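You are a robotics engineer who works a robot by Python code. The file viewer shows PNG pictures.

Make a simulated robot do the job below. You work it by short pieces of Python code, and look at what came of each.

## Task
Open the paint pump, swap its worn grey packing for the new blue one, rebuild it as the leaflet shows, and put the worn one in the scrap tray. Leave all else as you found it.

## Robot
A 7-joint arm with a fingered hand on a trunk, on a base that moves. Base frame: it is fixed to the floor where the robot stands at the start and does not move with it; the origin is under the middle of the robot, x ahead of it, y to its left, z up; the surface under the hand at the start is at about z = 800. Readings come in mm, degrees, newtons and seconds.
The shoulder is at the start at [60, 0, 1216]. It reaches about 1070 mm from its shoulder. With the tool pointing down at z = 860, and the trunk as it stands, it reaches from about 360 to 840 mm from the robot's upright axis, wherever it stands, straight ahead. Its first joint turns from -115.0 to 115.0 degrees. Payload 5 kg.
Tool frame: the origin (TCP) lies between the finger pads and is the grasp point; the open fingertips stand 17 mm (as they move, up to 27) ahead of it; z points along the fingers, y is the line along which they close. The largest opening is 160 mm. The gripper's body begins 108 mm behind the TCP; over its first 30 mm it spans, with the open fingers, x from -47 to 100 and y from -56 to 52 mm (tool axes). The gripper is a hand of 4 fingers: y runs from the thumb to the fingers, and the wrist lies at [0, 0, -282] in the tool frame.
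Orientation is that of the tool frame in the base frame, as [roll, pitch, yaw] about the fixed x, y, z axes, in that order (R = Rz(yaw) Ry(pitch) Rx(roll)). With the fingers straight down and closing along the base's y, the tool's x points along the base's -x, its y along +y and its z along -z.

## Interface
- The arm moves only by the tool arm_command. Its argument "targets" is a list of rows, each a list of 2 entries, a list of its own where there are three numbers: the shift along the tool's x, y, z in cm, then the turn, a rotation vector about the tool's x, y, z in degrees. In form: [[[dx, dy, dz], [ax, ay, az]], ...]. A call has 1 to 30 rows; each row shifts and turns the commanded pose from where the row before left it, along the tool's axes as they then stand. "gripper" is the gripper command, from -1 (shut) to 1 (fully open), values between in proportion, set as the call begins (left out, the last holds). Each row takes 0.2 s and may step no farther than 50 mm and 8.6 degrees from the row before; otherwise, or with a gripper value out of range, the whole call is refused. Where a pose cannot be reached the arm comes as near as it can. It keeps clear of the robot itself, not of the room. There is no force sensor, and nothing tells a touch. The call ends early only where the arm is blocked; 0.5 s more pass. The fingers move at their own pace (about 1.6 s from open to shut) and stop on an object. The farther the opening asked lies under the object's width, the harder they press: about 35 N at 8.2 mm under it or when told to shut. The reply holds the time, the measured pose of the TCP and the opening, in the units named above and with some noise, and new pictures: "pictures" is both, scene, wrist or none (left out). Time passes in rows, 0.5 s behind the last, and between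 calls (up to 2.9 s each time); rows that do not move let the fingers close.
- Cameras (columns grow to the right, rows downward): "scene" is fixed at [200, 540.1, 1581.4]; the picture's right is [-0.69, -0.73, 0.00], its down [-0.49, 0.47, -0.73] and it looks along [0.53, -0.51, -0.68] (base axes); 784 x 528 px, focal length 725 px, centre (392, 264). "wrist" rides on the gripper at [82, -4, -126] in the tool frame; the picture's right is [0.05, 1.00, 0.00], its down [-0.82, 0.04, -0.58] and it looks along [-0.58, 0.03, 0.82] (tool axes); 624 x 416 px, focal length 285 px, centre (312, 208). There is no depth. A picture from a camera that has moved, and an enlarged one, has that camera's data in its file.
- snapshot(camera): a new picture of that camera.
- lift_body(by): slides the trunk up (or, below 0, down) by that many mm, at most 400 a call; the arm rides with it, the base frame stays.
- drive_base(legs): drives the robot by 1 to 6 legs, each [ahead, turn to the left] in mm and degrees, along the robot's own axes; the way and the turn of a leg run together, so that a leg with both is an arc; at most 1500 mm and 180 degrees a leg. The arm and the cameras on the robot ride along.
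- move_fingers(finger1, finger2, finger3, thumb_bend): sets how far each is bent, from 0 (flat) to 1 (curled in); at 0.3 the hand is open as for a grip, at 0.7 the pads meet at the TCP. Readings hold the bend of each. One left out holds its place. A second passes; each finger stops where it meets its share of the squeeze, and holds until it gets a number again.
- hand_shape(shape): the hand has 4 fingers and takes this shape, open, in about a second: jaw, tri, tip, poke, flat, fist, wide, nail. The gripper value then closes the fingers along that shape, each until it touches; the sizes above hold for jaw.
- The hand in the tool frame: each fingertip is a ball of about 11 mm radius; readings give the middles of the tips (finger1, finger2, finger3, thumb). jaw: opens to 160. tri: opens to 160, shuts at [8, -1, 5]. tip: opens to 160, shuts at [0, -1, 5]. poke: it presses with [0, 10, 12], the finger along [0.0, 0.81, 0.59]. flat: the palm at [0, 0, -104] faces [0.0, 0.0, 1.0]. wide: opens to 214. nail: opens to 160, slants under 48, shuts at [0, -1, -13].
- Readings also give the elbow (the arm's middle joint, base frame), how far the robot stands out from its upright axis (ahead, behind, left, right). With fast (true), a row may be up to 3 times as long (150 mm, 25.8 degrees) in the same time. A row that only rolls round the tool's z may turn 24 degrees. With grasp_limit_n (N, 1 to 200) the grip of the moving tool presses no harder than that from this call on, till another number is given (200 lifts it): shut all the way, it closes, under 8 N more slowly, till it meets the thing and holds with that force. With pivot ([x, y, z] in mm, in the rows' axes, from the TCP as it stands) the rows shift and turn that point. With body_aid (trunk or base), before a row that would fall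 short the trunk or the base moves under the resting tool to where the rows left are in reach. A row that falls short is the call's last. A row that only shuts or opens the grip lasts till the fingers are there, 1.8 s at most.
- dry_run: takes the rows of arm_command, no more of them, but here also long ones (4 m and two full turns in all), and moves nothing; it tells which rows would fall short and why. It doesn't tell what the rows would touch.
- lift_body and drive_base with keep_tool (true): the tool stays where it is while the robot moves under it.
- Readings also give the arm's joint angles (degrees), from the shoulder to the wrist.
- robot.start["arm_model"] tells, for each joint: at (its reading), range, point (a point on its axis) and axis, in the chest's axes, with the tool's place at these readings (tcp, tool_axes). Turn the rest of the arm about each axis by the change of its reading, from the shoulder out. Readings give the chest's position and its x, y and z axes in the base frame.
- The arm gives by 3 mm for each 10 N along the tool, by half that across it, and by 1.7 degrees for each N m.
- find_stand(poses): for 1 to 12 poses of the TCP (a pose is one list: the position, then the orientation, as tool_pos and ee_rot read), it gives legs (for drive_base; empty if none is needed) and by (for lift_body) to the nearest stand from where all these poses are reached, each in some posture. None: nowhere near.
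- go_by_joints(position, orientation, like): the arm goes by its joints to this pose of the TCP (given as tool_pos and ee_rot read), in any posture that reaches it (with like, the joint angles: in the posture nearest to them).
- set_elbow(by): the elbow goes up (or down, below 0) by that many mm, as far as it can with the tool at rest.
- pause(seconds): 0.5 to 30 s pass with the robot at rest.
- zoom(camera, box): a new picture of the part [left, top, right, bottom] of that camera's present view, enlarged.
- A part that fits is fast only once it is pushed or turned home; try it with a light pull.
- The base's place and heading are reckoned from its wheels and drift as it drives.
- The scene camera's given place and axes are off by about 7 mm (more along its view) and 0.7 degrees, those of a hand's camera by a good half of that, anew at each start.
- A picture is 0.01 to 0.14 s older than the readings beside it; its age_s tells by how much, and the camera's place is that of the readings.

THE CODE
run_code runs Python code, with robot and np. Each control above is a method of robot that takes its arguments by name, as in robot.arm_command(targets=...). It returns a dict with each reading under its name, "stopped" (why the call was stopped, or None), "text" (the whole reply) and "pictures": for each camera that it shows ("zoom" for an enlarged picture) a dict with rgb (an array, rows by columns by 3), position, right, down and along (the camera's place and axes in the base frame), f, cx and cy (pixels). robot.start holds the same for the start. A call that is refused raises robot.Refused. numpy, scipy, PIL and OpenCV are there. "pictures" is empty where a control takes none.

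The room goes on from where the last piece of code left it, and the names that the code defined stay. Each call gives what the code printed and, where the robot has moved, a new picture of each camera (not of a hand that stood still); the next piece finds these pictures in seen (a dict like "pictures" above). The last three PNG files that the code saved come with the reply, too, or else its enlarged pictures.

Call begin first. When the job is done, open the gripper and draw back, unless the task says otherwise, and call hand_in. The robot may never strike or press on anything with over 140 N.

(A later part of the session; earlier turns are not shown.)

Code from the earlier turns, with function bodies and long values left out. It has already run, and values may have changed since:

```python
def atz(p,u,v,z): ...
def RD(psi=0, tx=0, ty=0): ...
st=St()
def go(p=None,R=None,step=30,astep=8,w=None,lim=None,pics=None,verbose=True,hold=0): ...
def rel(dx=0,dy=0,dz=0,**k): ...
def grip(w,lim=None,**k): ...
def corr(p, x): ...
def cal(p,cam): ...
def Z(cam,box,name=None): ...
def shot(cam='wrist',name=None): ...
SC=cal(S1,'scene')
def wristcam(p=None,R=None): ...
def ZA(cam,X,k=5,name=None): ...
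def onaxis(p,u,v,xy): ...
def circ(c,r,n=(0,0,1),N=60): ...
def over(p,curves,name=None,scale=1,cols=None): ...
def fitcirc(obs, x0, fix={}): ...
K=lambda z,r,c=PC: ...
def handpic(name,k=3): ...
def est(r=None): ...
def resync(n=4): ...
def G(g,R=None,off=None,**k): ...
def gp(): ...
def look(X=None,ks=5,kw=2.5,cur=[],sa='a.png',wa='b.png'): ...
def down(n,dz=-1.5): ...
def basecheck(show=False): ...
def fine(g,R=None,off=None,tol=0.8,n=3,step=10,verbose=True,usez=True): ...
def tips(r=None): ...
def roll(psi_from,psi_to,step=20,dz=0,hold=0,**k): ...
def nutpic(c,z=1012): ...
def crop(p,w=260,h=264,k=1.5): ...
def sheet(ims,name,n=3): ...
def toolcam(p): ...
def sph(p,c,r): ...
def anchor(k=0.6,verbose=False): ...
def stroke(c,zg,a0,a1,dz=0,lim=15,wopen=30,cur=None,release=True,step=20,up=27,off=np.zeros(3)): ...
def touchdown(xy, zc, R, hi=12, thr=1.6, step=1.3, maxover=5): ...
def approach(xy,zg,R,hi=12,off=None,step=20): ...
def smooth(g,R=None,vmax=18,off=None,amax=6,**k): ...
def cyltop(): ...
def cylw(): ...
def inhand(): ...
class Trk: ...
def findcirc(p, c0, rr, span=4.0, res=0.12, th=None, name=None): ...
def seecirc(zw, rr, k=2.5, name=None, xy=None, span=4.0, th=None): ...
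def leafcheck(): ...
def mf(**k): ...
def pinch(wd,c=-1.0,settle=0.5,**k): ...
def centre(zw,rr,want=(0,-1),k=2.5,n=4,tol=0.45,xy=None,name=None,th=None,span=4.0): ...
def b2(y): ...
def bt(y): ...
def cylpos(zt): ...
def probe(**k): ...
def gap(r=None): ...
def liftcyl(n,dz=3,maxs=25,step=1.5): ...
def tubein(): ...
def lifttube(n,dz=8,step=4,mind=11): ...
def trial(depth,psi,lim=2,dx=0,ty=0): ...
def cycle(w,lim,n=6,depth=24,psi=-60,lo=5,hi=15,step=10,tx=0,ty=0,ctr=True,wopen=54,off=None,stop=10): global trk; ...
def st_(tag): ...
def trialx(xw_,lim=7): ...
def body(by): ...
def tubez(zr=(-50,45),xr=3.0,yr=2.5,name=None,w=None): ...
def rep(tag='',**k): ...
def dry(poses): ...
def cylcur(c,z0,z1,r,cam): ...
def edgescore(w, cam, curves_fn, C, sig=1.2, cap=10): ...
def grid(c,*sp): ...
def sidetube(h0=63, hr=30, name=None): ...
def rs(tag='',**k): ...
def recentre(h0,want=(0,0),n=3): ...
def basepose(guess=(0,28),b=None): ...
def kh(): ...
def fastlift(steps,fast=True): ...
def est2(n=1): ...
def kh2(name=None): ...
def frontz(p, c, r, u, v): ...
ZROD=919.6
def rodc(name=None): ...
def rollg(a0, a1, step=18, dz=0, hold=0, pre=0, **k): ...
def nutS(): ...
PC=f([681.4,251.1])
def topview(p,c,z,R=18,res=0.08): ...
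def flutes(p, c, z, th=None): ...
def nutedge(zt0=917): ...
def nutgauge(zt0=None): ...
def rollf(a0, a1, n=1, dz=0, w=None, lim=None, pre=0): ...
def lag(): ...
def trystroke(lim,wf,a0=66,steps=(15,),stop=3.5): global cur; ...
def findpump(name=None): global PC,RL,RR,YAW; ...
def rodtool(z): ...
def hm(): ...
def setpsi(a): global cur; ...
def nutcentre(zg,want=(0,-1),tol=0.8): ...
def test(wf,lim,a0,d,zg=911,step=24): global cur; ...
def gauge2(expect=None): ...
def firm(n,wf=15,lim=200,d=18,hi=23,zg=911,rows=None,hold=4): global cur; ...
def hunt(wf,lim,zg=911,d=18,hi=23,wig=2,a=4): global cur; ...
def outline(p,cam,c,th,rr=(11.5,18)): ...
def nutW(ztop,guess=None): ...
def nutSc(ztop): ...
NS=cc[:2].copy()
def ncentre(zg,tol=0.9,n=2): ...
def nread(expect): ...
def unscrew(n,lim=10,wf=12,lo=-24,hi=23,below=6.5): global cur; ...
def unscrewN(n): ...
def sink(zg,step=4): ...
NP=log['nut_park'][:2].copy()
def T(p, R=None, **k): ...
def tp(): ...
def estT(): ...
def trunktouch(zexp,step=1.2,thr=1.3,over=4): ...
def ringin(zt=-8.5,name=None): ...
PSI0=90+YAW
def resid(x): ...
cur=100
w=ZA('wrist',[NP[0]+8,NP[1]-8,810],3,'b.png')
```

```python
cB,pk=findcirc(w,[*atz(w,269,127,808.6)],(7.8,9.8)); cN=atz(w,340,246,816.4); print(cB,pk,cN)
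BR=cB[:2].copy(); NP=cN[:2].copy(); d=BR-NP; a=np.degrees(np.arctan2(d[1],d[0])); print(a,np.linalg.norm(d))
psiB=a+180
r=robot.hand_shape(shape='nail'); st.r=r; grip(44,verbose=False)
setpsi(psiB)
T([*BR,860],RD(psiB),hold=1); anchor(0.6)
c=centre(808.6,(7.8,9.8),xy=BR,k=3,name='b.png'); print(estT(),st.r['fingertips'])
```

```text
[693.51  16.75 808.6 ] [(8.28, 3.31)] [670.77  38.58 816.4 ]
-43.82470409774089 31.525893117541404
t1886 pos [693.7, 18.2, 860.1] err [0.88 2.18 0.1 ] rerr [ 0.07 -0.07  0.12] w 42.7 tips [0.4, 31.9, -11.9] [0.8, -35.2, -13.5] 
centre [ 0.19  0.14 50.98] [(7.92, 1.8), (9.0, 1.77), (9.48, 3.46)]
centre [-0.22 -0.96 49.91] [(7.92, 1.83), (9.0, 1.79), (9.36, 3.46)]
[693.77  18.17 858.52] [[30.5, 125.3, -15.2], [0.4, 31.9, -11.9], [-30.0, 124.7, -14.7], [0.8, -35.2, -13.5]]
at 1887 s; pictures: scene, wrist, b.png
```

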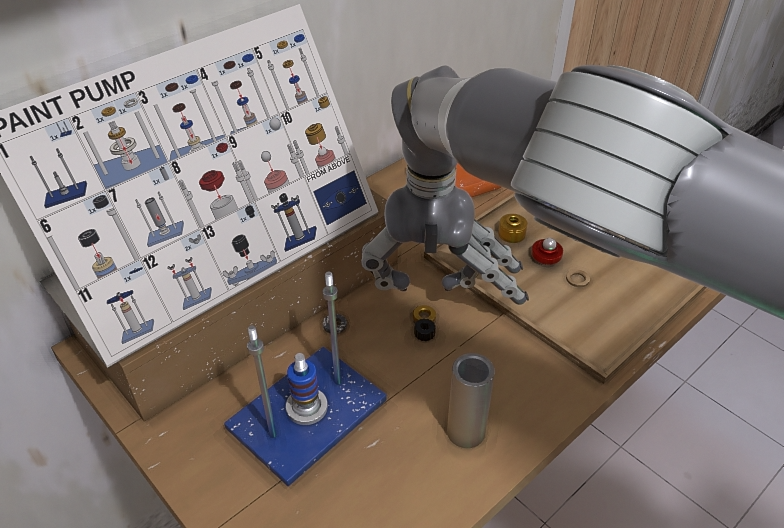

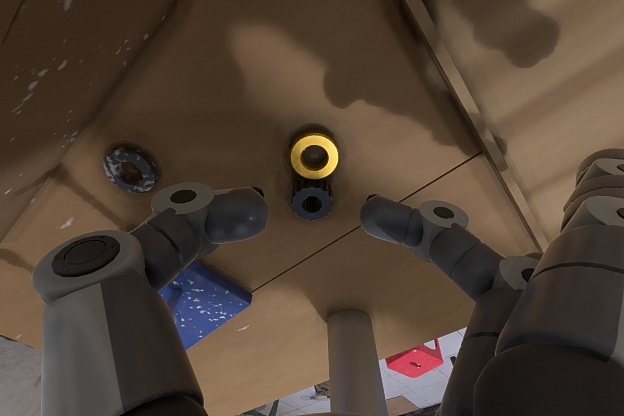

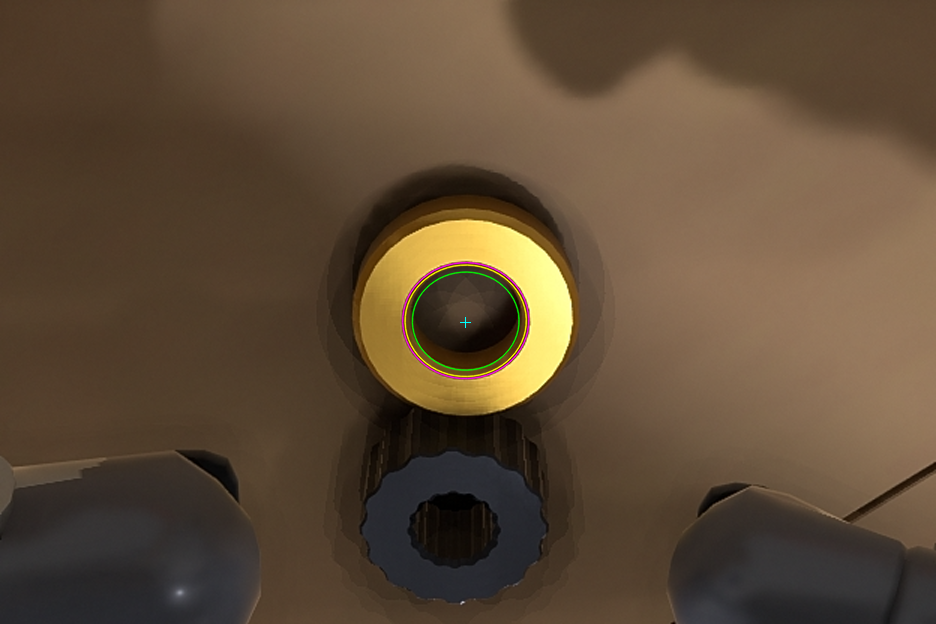

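```python
print(atz(SC,424,256,812),atz(SC,604,379,812))
setpsi(126); go(R=RD(126),verbose=False)
q,Q=est(); print([ (q+Q@np.array(t)).round(0) for t in st.r['fingertips']])
body(-(estT()[2]-815)); anchor(0.5)
c=centre(808.6,(7.8,9.8),xy=BR,k=3,name='b.png'); print(estT())
ZA('scene',[*BR,810],4,'a.png')
```

```text
[777.57 -66.61 812.  ] [445.82 -69.38 812.  ]
[array([610., -82., 874.]), array([668.,  -3., 870.]), array([575., -33., 873.]), array([722.,  37., 872.])]
centre [-0.13 -1.48  7.06] [(9.36, 3.46)]
centre [-0.63 -1.24  6.34] [(9.36, 3.46)]
centre [ 0.76 -1.4   7.17] [(9.36, 3.46)]
centre [ 0.64 -1.32  6.93] [(9.36, 3.46)]
[693.    18.48 815.53]
at 1890 s; pictures: scene, wrist, b.png, a.png
```

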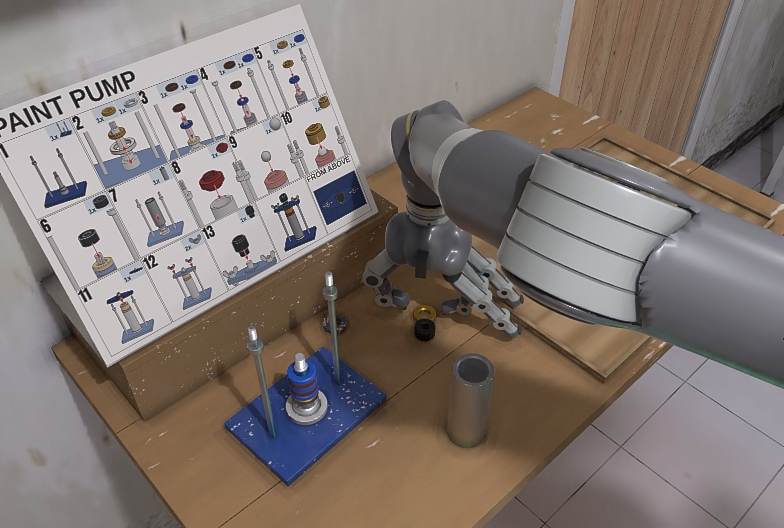

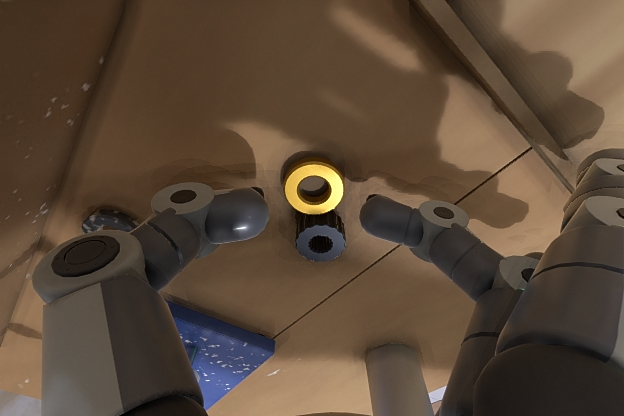

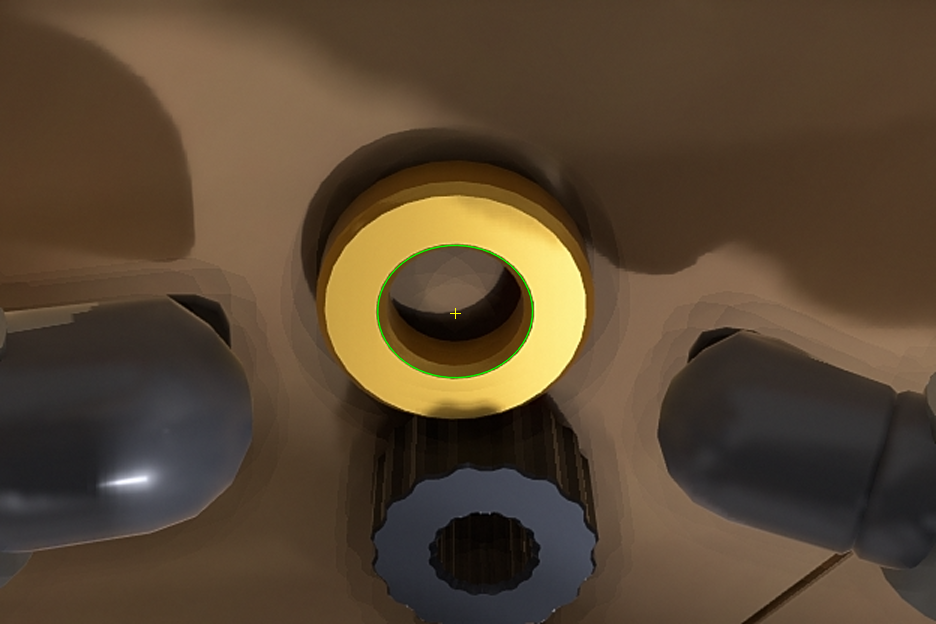

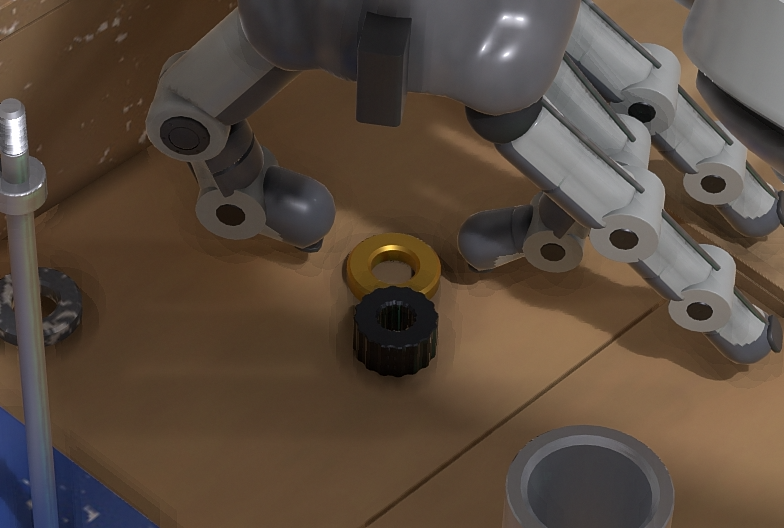

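```python
body(8); setpsi(108); go(R=RD(108),verbose=False); anchor(0.5)
c=centre(808.6,(7.8,9.8),xy=BR,k=3,want=(0.3,-1.2))
q,Q=est(); print([ (q+Q@np.array(t)).round(0) for t in st.r['fingertips']])
body(-(estT()[2]-805)); anchor(0.4)
c=centre(808.6,(7.8,9.8),xy=BR,k=3,want=(0.3,-1.2),n=2,tol=0.6)
for i in range(4):
    z=estT()[2]
    if z<799.3: break
    body(-min(2.5,z-798.8)); print(estT(),lag(),st.r['fingertips'])
c=centre(808.6,(7.8,9.8),xy=BR,k=3,n=1,name='b.png')
ZA('scene',[*BR,810],4,'a.png')
```

```text
centre [ 1.18 -1.   15.33] [(8.28, 3.16)]
centre [ 0.28 -1.32 14.21] [(8.16, 3.12)]
[array([583., -51., 838.]), array([663.,   7., 835.]), array([565.,   7., 837.]), array([726.,  27., 836.])]
centre [-1.26 -1.09 -2.96] [(9.0, 1.59), (9.6, 3.17)]
centre [ 0.12 -1.42 -2.55] [(9.6, 3.07)]
[694.21  19.08 803.17] (array([ 1.6,  0.3, -0.5]), np.float64(0.1)) [[30.5, 125.3, -15.2], [0.4, 31.9, -11.9], [-30.0, 124.7, -14.7], [0.8, -35.2, -13.5]]
[692.97  18.36 801.12] (array([-0.4, -0.8,  0.6]), np.float64(0.1)) [[30.5, 125.3, -15.2], [0.4, 31.9, -11.9], [-30.0, 124.7, -14.7], [0.8, -35.2, -13.5]]
[693.54  19.42 799.45] (array([1.1, 0.2, 1.2]), np.float64(0.1)) [[30.5, 125.3, -15.2], [0.4, 31.9, -11.9], [-30.0, 124.7, -14.7], [0.8, -35.2, -13.5]]
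[693.04  18.64 799.11] (array([ 0.4, -0.2,  1.7]), np.float64(0.1)) [[30.5, 125.3, -15.2], [0.4, 31.9, -11.9], [-30.0, 124.7, -14.7], [0.8, -35.2, -13.5]]
centre [ 0.77 -1.58 -9.49] [(8.28, 3.04)]
at 1896 s; pictures: scene, wrist, b.png, a.png
```

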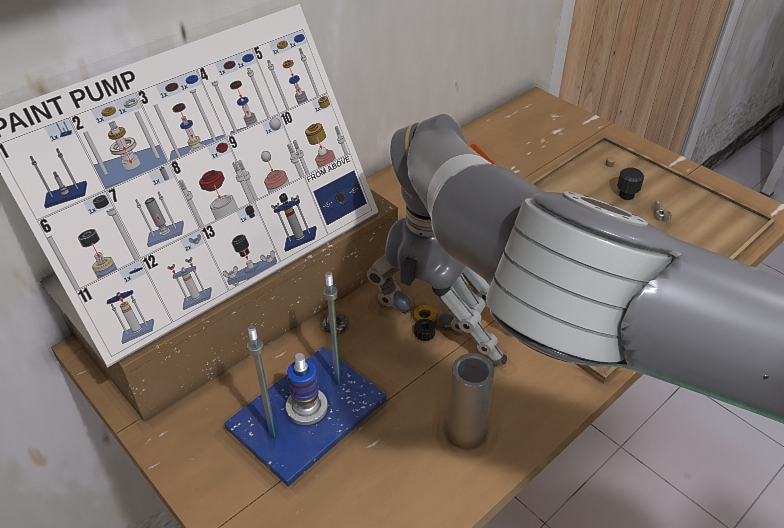

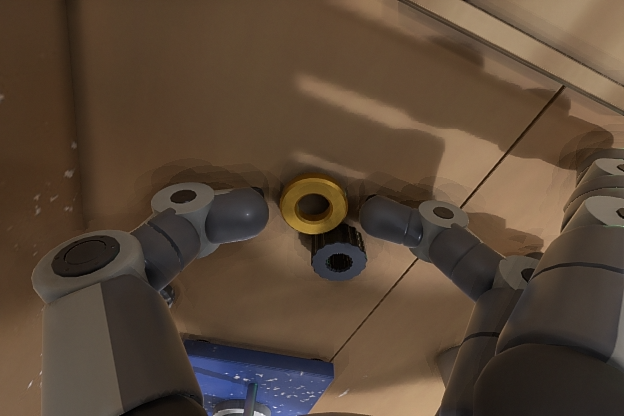

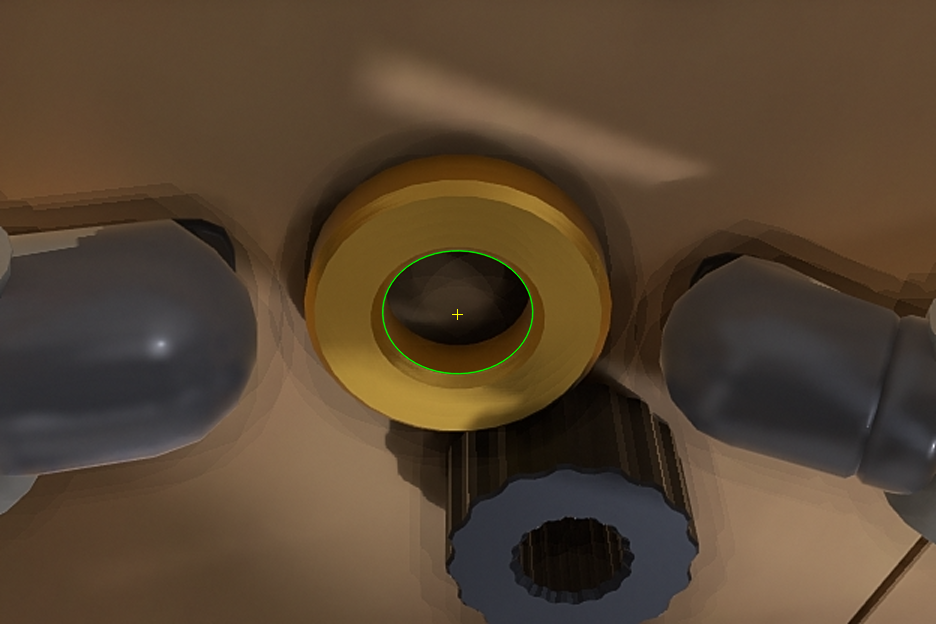

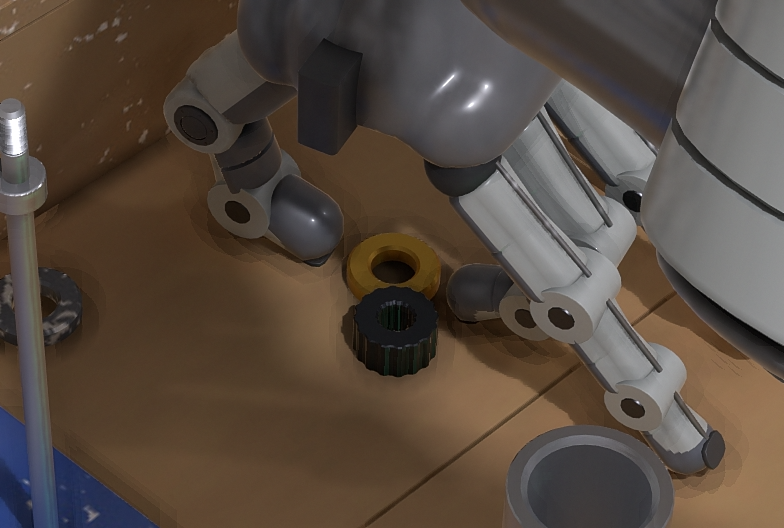

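```python
grip(0,lim=5,hold=2); print(gap(),st.r['fingertips'],ringin(-9.0))
for d in (8,8,14):
    rel(dz=d,verbose=False); print(gap(),st.r['fingertips'],ringin(-9.0,name='b.png'))
ZA('scene',[*BR,835],6,'a.png')
```

```text
t1898 pos [692.3, 17.9, 800.9] err [-0.01 -0.61  2.96] rerr [-0.    0.36  0.05] w 26.7 tips [-0.2, 21.5, -11.8] [0.1, -26.7, -14.0] 
25.2 [[29.7, 116.3, -7.3], [-0.2, 21.5, -11.8], [-30.2, 115.8, -8.2], [0.1, -26.7, -14.0]] (array([ 1.7 , -2.54, -9.  ]), [(8.22, 3.05), (16.62, 2.23)])
23.9 [[29.9, 105.5, -1.0], [-0.2, 21.5, -11.8], [-30.2, 107.3, -1.4], [-0.1, -25.4, -13.5]] (array([ 2.42, -1.94, -9.  ]), [(9.3, 3.09), (15.18, 2.11)])
24.2 [[30.4, 101.2, 2.0], [-0.2, 21.5, -11.8], [-29.5, 100.0, 1.9], [0.5, -25.7, -14.0]] (array([ 2.66, -1.94, -9.  ]), [(9.3, 3.02), (15.18, 2.18)])
24.2 [[30.4, 101.2, 2.0], [-0.2, 21.5, -11.8], [-29.5, 100.0, 1.9], [0.5, -25.7, -14.0]] (array([ 2.66, -1.94, -9.  ]), [(9.3, 3.12), (15.3, 2.08)])
at 1900 s; pictures: scene, wrist, b.png, a.png
```

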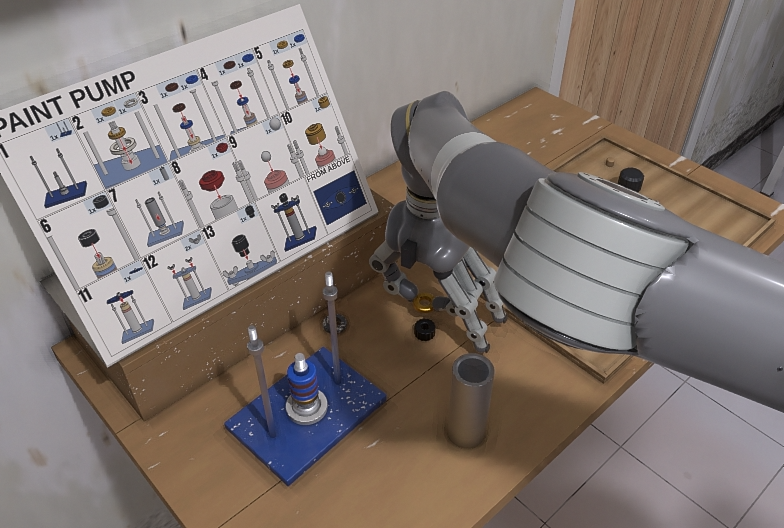

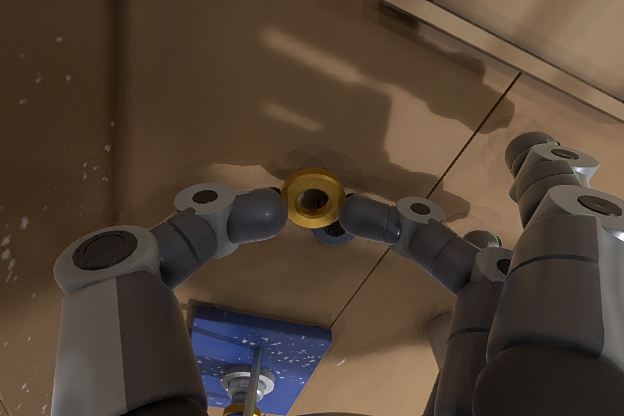

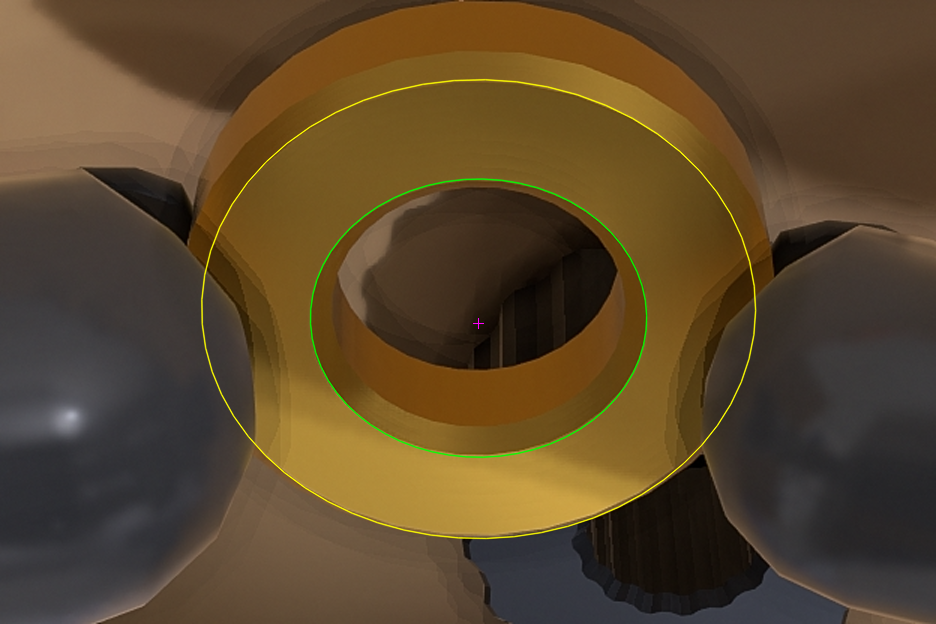

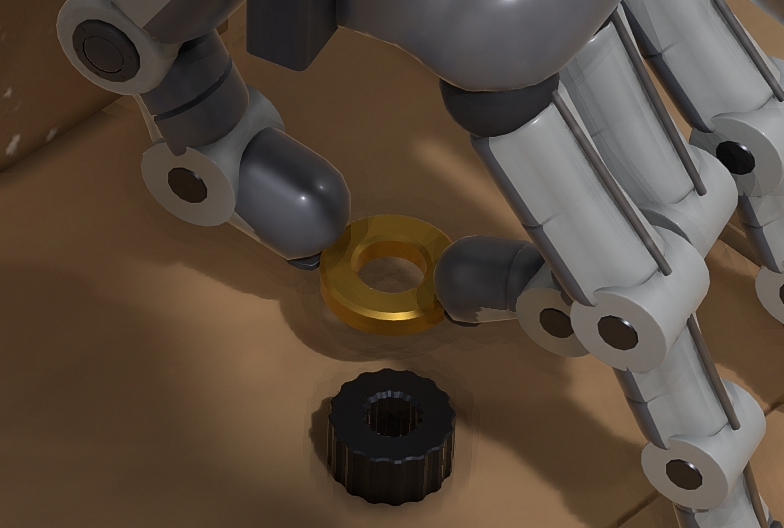

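```python
OR=np.array([1.5,-1.9,-7.5])
def legs(pts,R,off,vmax=14,gmin=15):
    for p in pts:
        smooth(p,R,off=off,vmax=vmax,verbose=False); print(np.round(p),'gap',gap())
        if gap()<gmin: return False
    return True
body(955-estT()[2]); print(gap(),ringin(-7.5))
cur=PSI0+9
ok=gap()>15 and legs([[570,120,962],[570,240,962],[PC[0],PC[1],962]],RD(cur),OR)
anchor(0.6); print(ringin(-7.5,name='b.png'), estT())
ZA('scene',[*PC,935],5,'a.png')
```

```text
24.2 (array([ 1.7 , -1.94, -7.5 ]), [(9.3, 2.82), (15.42, 1.84)])
[570 120 962] gap 24.2
[570 240 962] gap 24.2
[674. 247. 962.] gap 24.2
(array([ 2.6 , -1.94, -7.5 ]), [(8.1, 2.81), (16.38, 2.26)]) [671.96 248.38 955.09]
at 1912 s; pictures: scene, wrist, b.png, a.png
```

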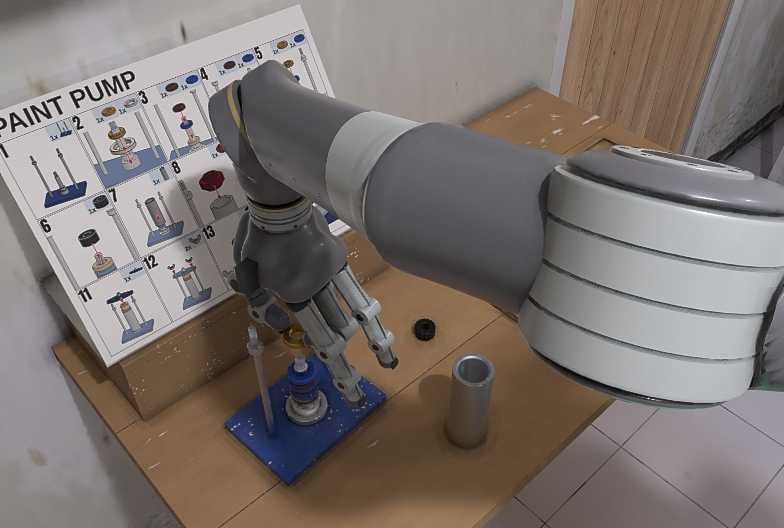

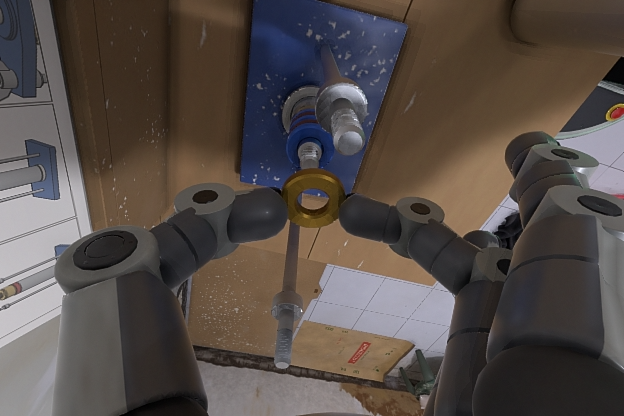

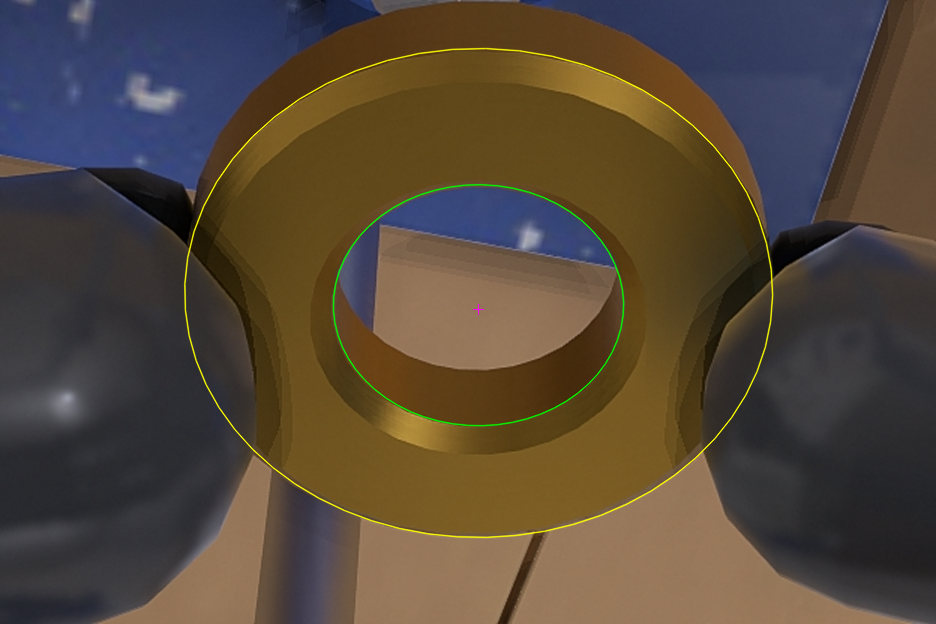

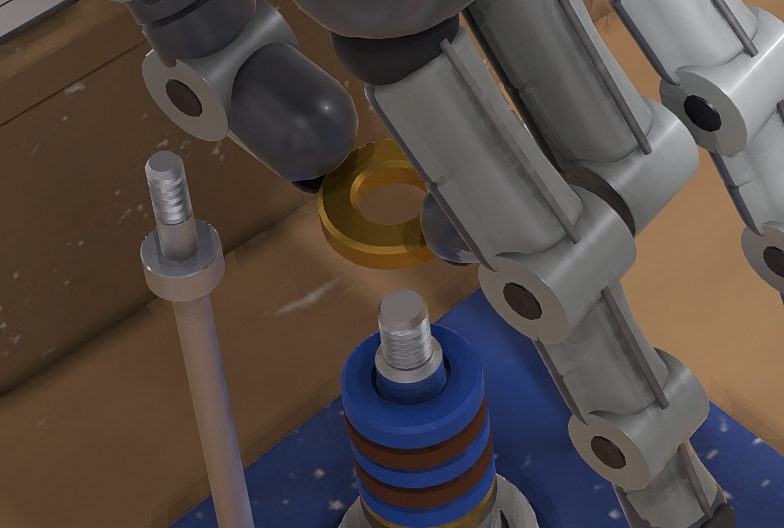

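```python
q,Q=est(); print('ring',q+Q@OR)
G([PC[0],PC[1],962],RD(cur),off=OR,hold=1); 
q,Q=est(); rw=q+Q@OR; print(rw)
body(-(rw[2]-930)); q,Q=est(); rw=q+Q@OR; print(rw,gap())
w=ZA('wrist',[*PC,925],4.5); wt=toolcam(w); zt=q[2]-ZROD
over(wt,[circ(OR,9.35),circ([OR[0],OR[1],zt],4.85),circ([OR[0],OR[1],q[2]-894.7],16)],'b.png',1.4)
s=ZA('scene',[*PC,920],6); over(s,[circ([*NS,rw[2]],9.35),circ([*NS,rw[2]],15.3),circ([*NS,ZROD],4.85)],'a.png',1.3);
```

```text
ring [673.16 247.14 962.59]
t1913 pos [672.5, 247.9, 954.9] err [ 0.42 -0.37  0.4 ] rerr [-0.07 -0.12  0.14] w 22.9 tips [-0.2, 21.5, -11.8] [0.5, -25.7, -14.0] 
[674.21 246.69 962.57]
[673.58 245.62 930.13] 24.2
at 1914 s; pictures: scene, wrist, b.png, a.png
```

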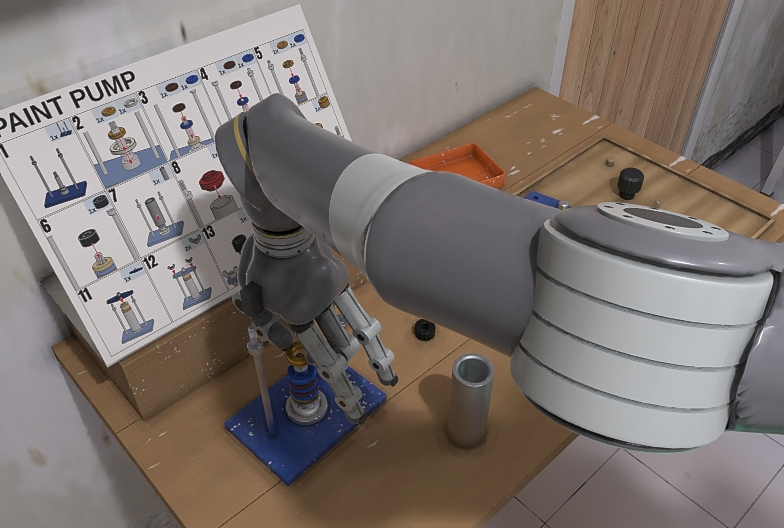

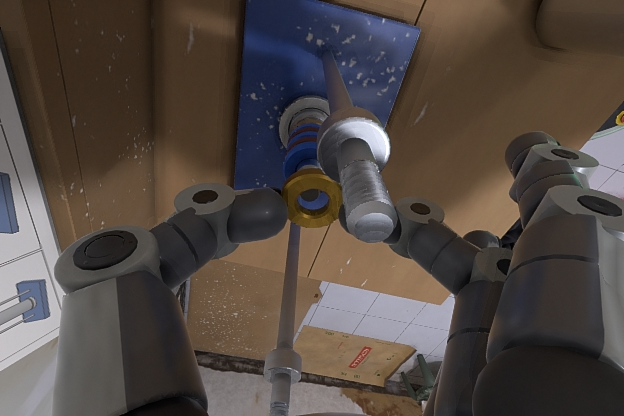

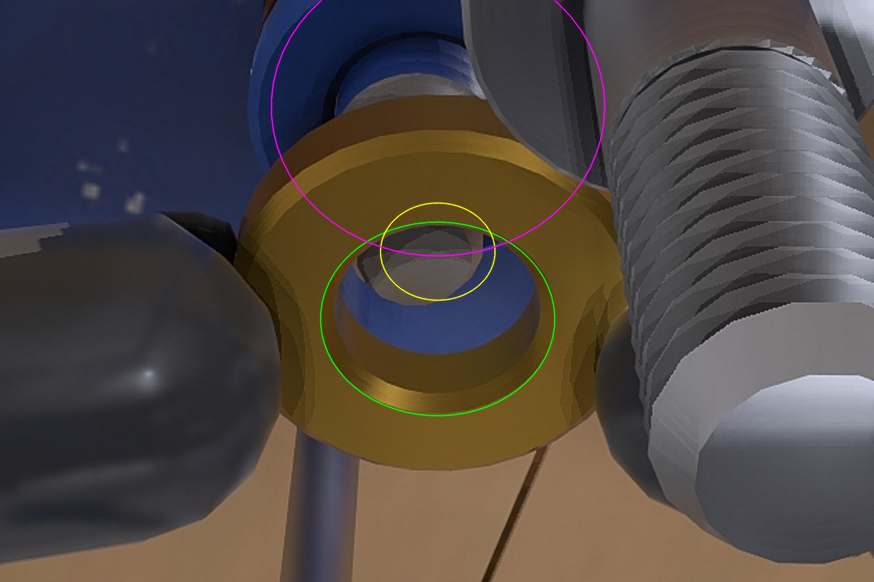

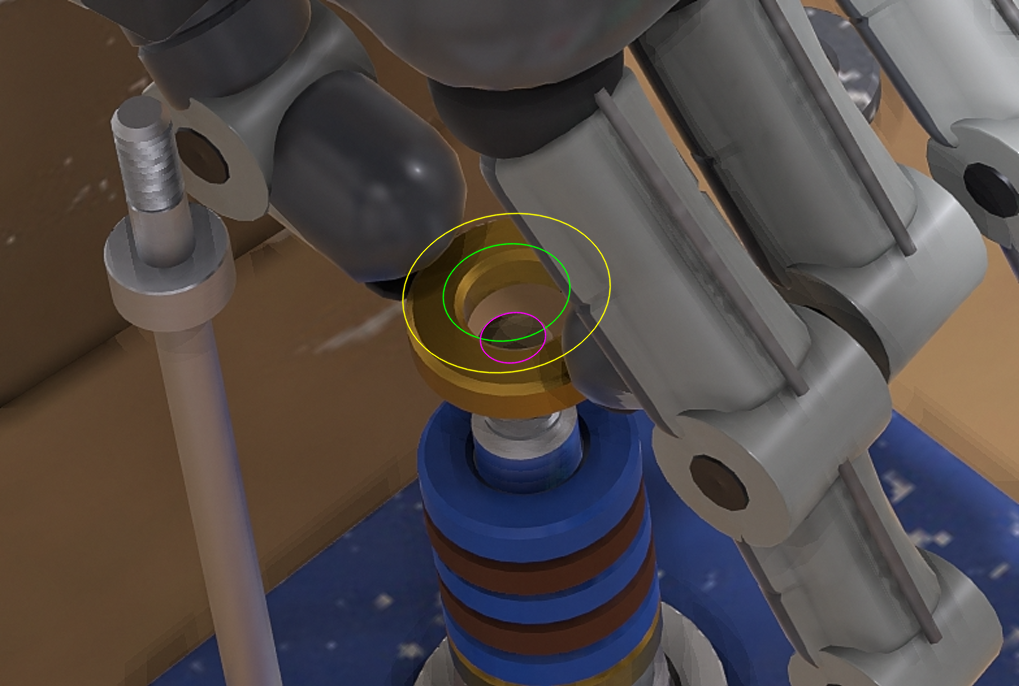

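```python
def showring(OR,r1=9.35,r2=15.3):
    q,Q=est(); rw=q+Q@OR; print('ring',rw,gap(),lag())
    w=ZA('wrist',[*PC,rw[2]],4.5); wt=toolcam(w); zt=q[2]-ZROD
    over(wt,[circ(OR,r1),circ([OR[0],OR[1],zt],4.85),circ([OR[0],OR[1],q[2]-894.7],16)],'b.png',1.4)
    s=ZA('scene',[*PC,rw[2]],6); over(s,[circ([*NS,rw[2]],r1),circ([*NS,rw[2]],r2),circ([*NS,ZROD],4.85)],'a.png',1.3); return rw
go(st.p+st.R@np.array([-0.3,-1.7,0]),hold=1,verbose=False)
body(-5); body(-6); rw=showring(OR)
c,pk,q,Q=seecirc(ZROD,(4.6,5.2),5); print(c,pk)
```

```text
ring [674.36 247.57 918.4 ] 24.2 (array([-1. ,  0.1,  1.1]), np.float64(0.1))
[ 2.3  -2.74 -8.7 ] [(4.96, 3.27)]
at 1916 s; pictures: scene, wrist, b.png, a.png
```

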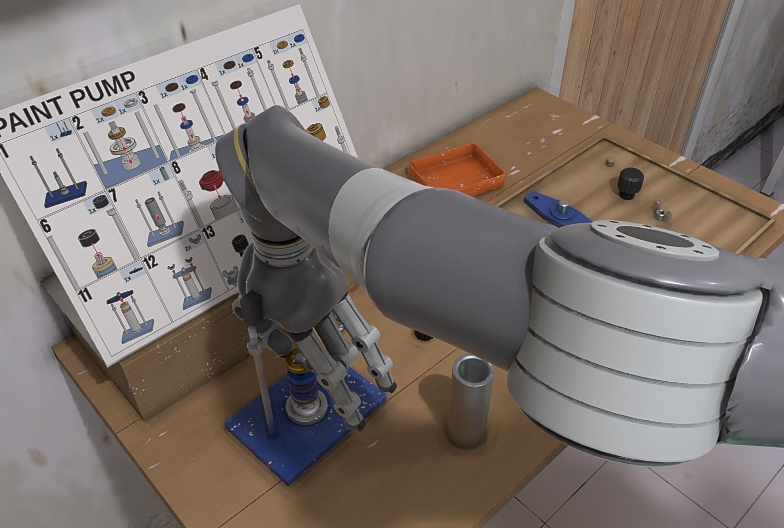

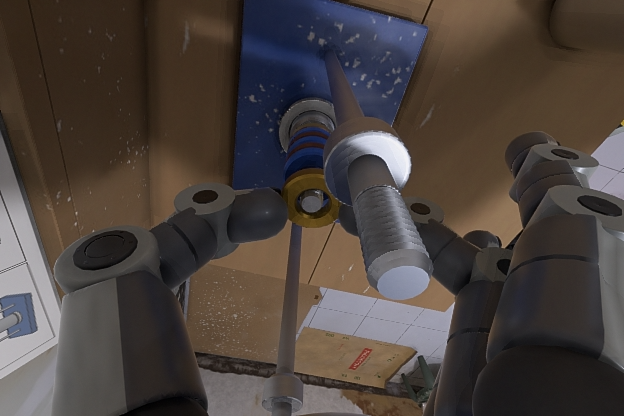

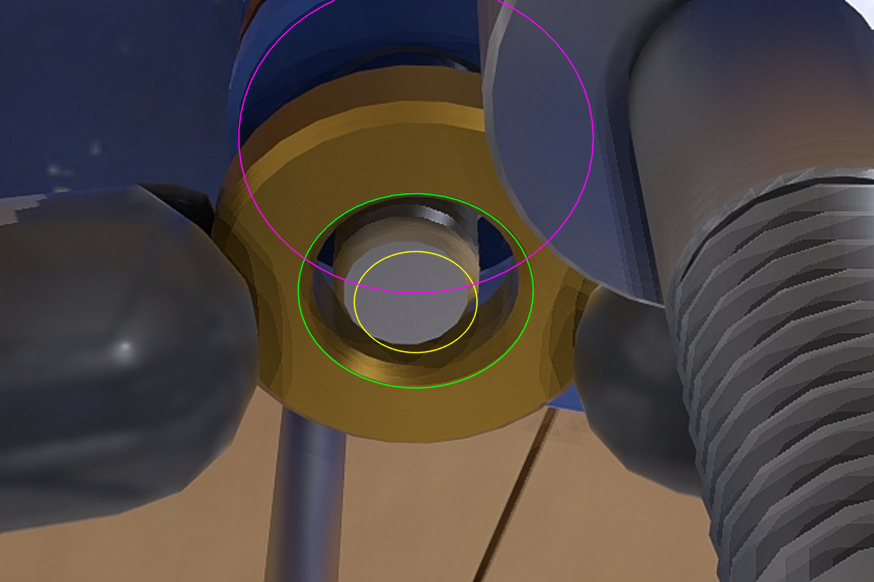

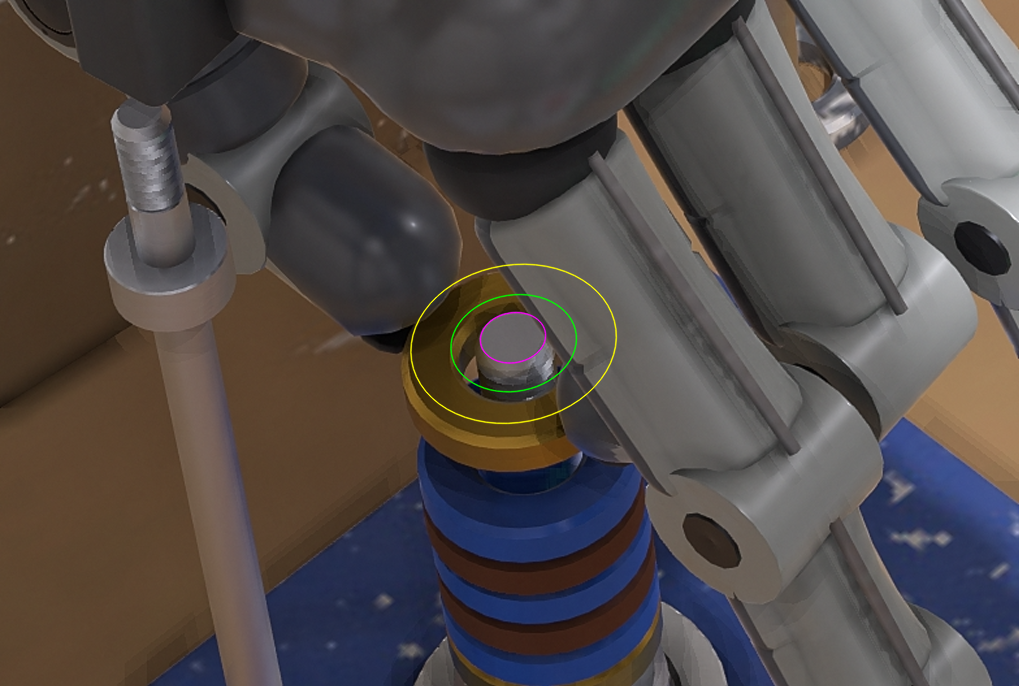

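```python
go(st.p+st.R@np.array([0.7,-0.7,0]),hold=1,verbose=False)
g=st.p+st.R@OR; cur=PSI0-9
smooth(g,RD(cur),off=OR,amax=5,verbose=False,)
rw=showring(OR)
c,pk,q,Q=seecirc(ZROD,(4.6,5.2),5); print(c,pk,q)
```

```text
ring [673.75 247.7  919.17] 24.2 (array([-2.7,  0.5,  0.8]), np.float64(0.2))
[ 0.91 -3.16 -7.93] [(4.84, 2.69)] [671.97 249.32 911.66]
at 1918 s; pictures: scene, wrist, b.png, a.png
```

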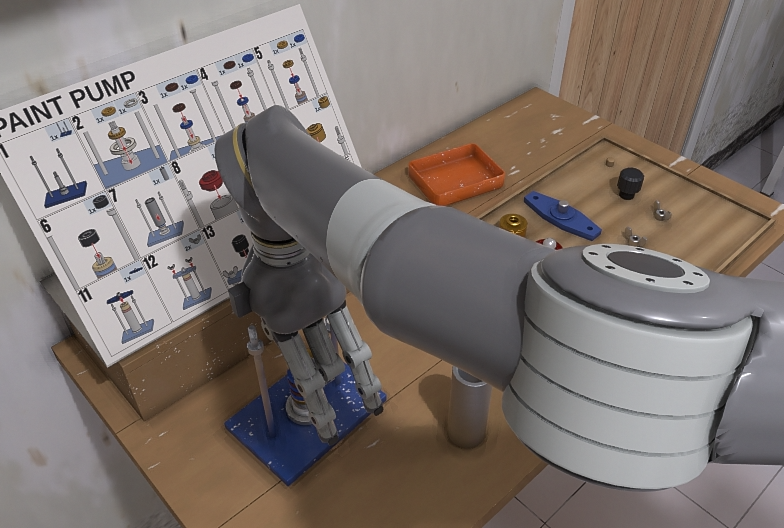

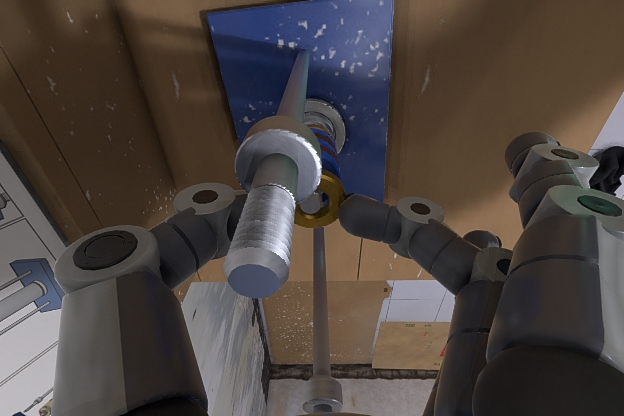

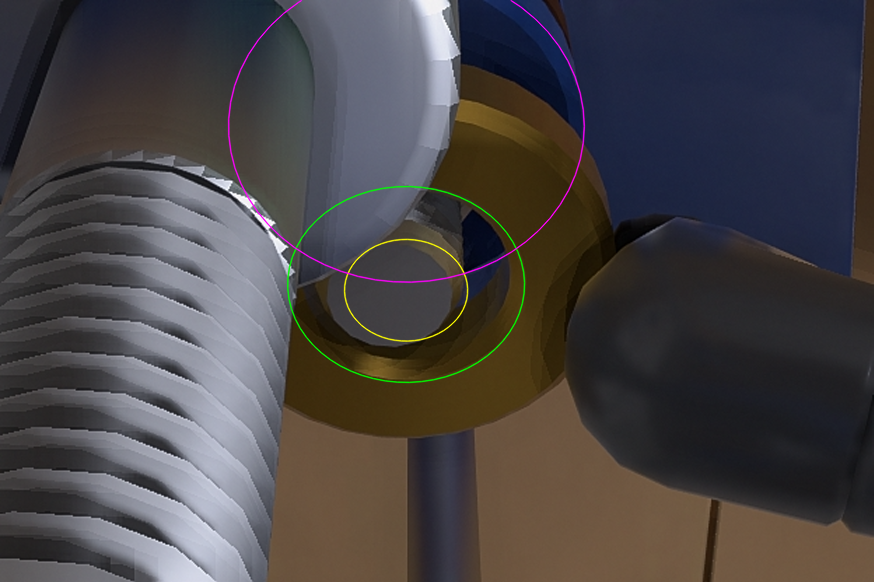

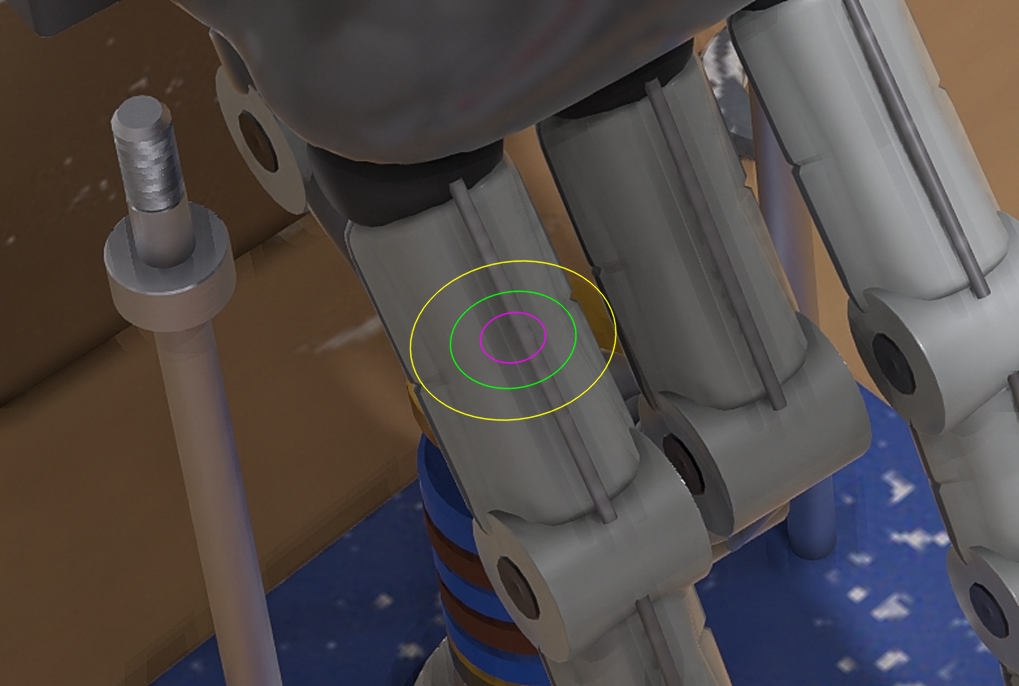

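```python
c=centre(ZROD,(4.6,5.2),want=OR[:2],k=5,tol=0.45,n=4,span=2.5)
for d in (4,4,3,2):
    z=estT()[2]
    if z<898.8: break
    body(-min(d,z-898.3)); c,pk,q,Q=seecirc(ZROD,(4.6,5.2),5,span=2.5); print(q,lag(),gap(),c,pk)
ZA('wrist',[*PC,910],4,'b.png')
grip(44,hold=1); body(25); cur0=cur; setpsi(PSI0+14); ZA('scene',[*PC,900],6,'a.png')
```

```text
centre [ 0.91 -3.16 -7.93] [(4.84, 2.67)]
centre [ 1.99 -1.53 -9.24] [(4.96, 2.38)]
centre [ 0.04 -1.46 -8.87] [(4.96, 2.55)]
centre [ 1.78 -2.57 -8.7 ] [(4.96, 2.78)]
[673.23 249.55 906.48] (array([-1.9, -0.5, -0.5]), np.float64(-0.2)) 24.2 [  2.58  -2.37 -13.11] [(4.96, 2.17)]
[672.47 249.85 902.94] (array([-2.8, -0.1,  0.7]), np.float64(-0.2)) 24.2 [  2.58  -2.36 -16.66] [(4.84, 1.84)]
[673.53 249.18 899.57] (array([-1. , -1.4,  0.6]), np.float64(-0.2)) 24.2 [  2.73  -2.44 -20.02] [(5.08, 1.32)]
[673.3  249.35 898.62] (array([-1.7, -0.8, -0.1]), np.float64(-0.3)) 24.2 [  1.99  -1.85 -20.97] [(4.96, 1.08)]
t1924 pos [673.6, 249.7, 898.9] err [-1.8  -0.57  0.24] rerr [-0.2   0.02 -0.16] w 42.0 tips [0.0, 31.1, -11.2] [-0.8, -35.0, -13.8]
at 1925 s; pictures: scene, wrist, b.png, a.png
```

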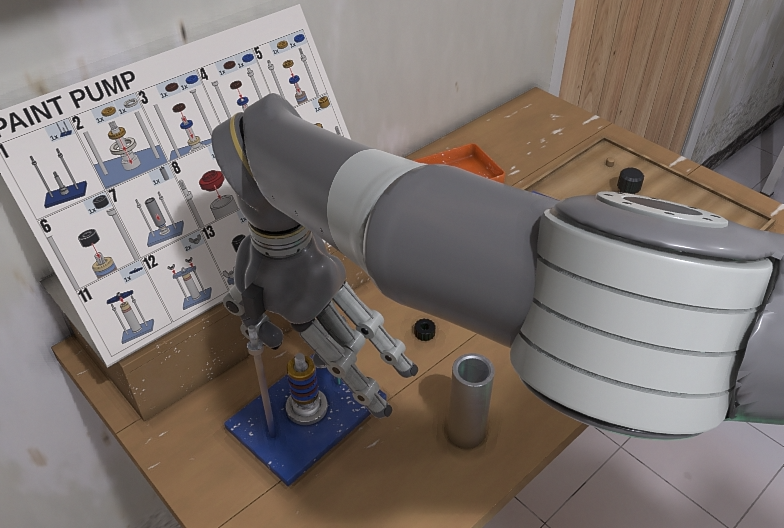

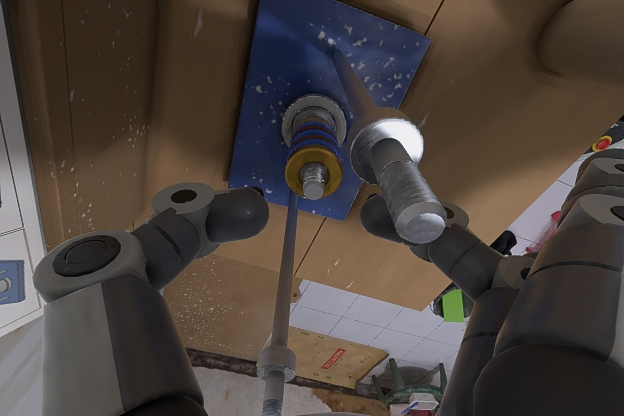

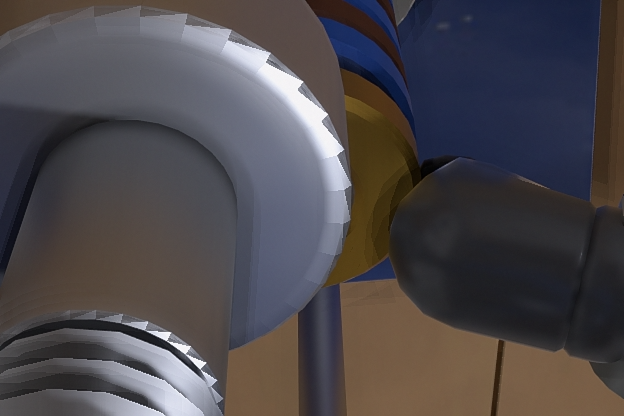

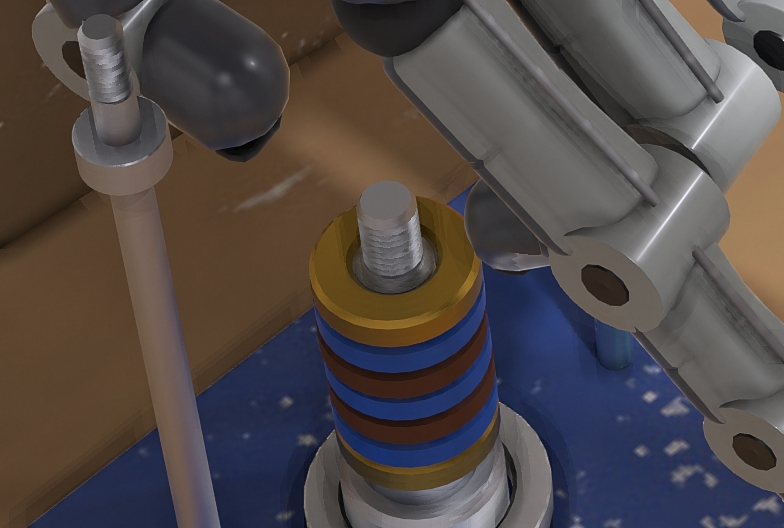

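```python
body(1030-estT()[2]); cur=102
T([NP[0],NP[1],1030],RD(cur),verbose=False); body(-(estT()[2]-850)); anchor(0.6)
def nutAt(xy,ztop,name=None,guess=None):
    q,Q=est(); w=ZA('wrist',[*xy,ztop],3.5); wt=toolcam(w); c=Q.T@(np.array([*xy,ztop])-q) if guess is None else np.array(guess,float)
    for it in range(2): c,a,amp,res,fr=outline(w,wt,c,np.arange(100,261,1.),rr=(10,19) if it==0 else (12.5,16.5))
    if name: over(wt,[circ(c,14.4),[c]],name,1.3)
    return c,amp,res,fr
def ncen(xy,ztop,want=(0,-1),n=3,tol=0.5,name=None):
    for i in range(n):
        c,amp,res,fr=nutAt(xy,ztop,name); d=c[:2]-np.array(want); print(c,'res %.2f fr %.2f'%(res,fr))
        if np.abs(d).max()<tol or res>0.3 or i==n-1: break
        go(st.p+st.R@np.array([*(0.75*d),0]),hold=1,verbose=False)
    return c
ncen(NP,816.4,want=(0,-1.5)); body(-(estT()[2]-812)); anchor(0.4); ncen(NP,816.4,want=(0,-1.5),name='b.png'); print(estT())
```

```text
[-5.09 -4.15 34.11] res 0.07 fr 0.99
[-1.54 -2.02 33.88] res 0.09 fr 1.00
[-0.63 -1.17 33.17] res 0.07 fr 0.98
[-0.87 -2.1  -3.15] res 0.07 fr 0.99
[ 0.38 -1.25 -4.14] res 0.08 fr 1.00
[670.73  40.89 812.26]
at 1935 s; pictures: scene, wrist, b.png
```

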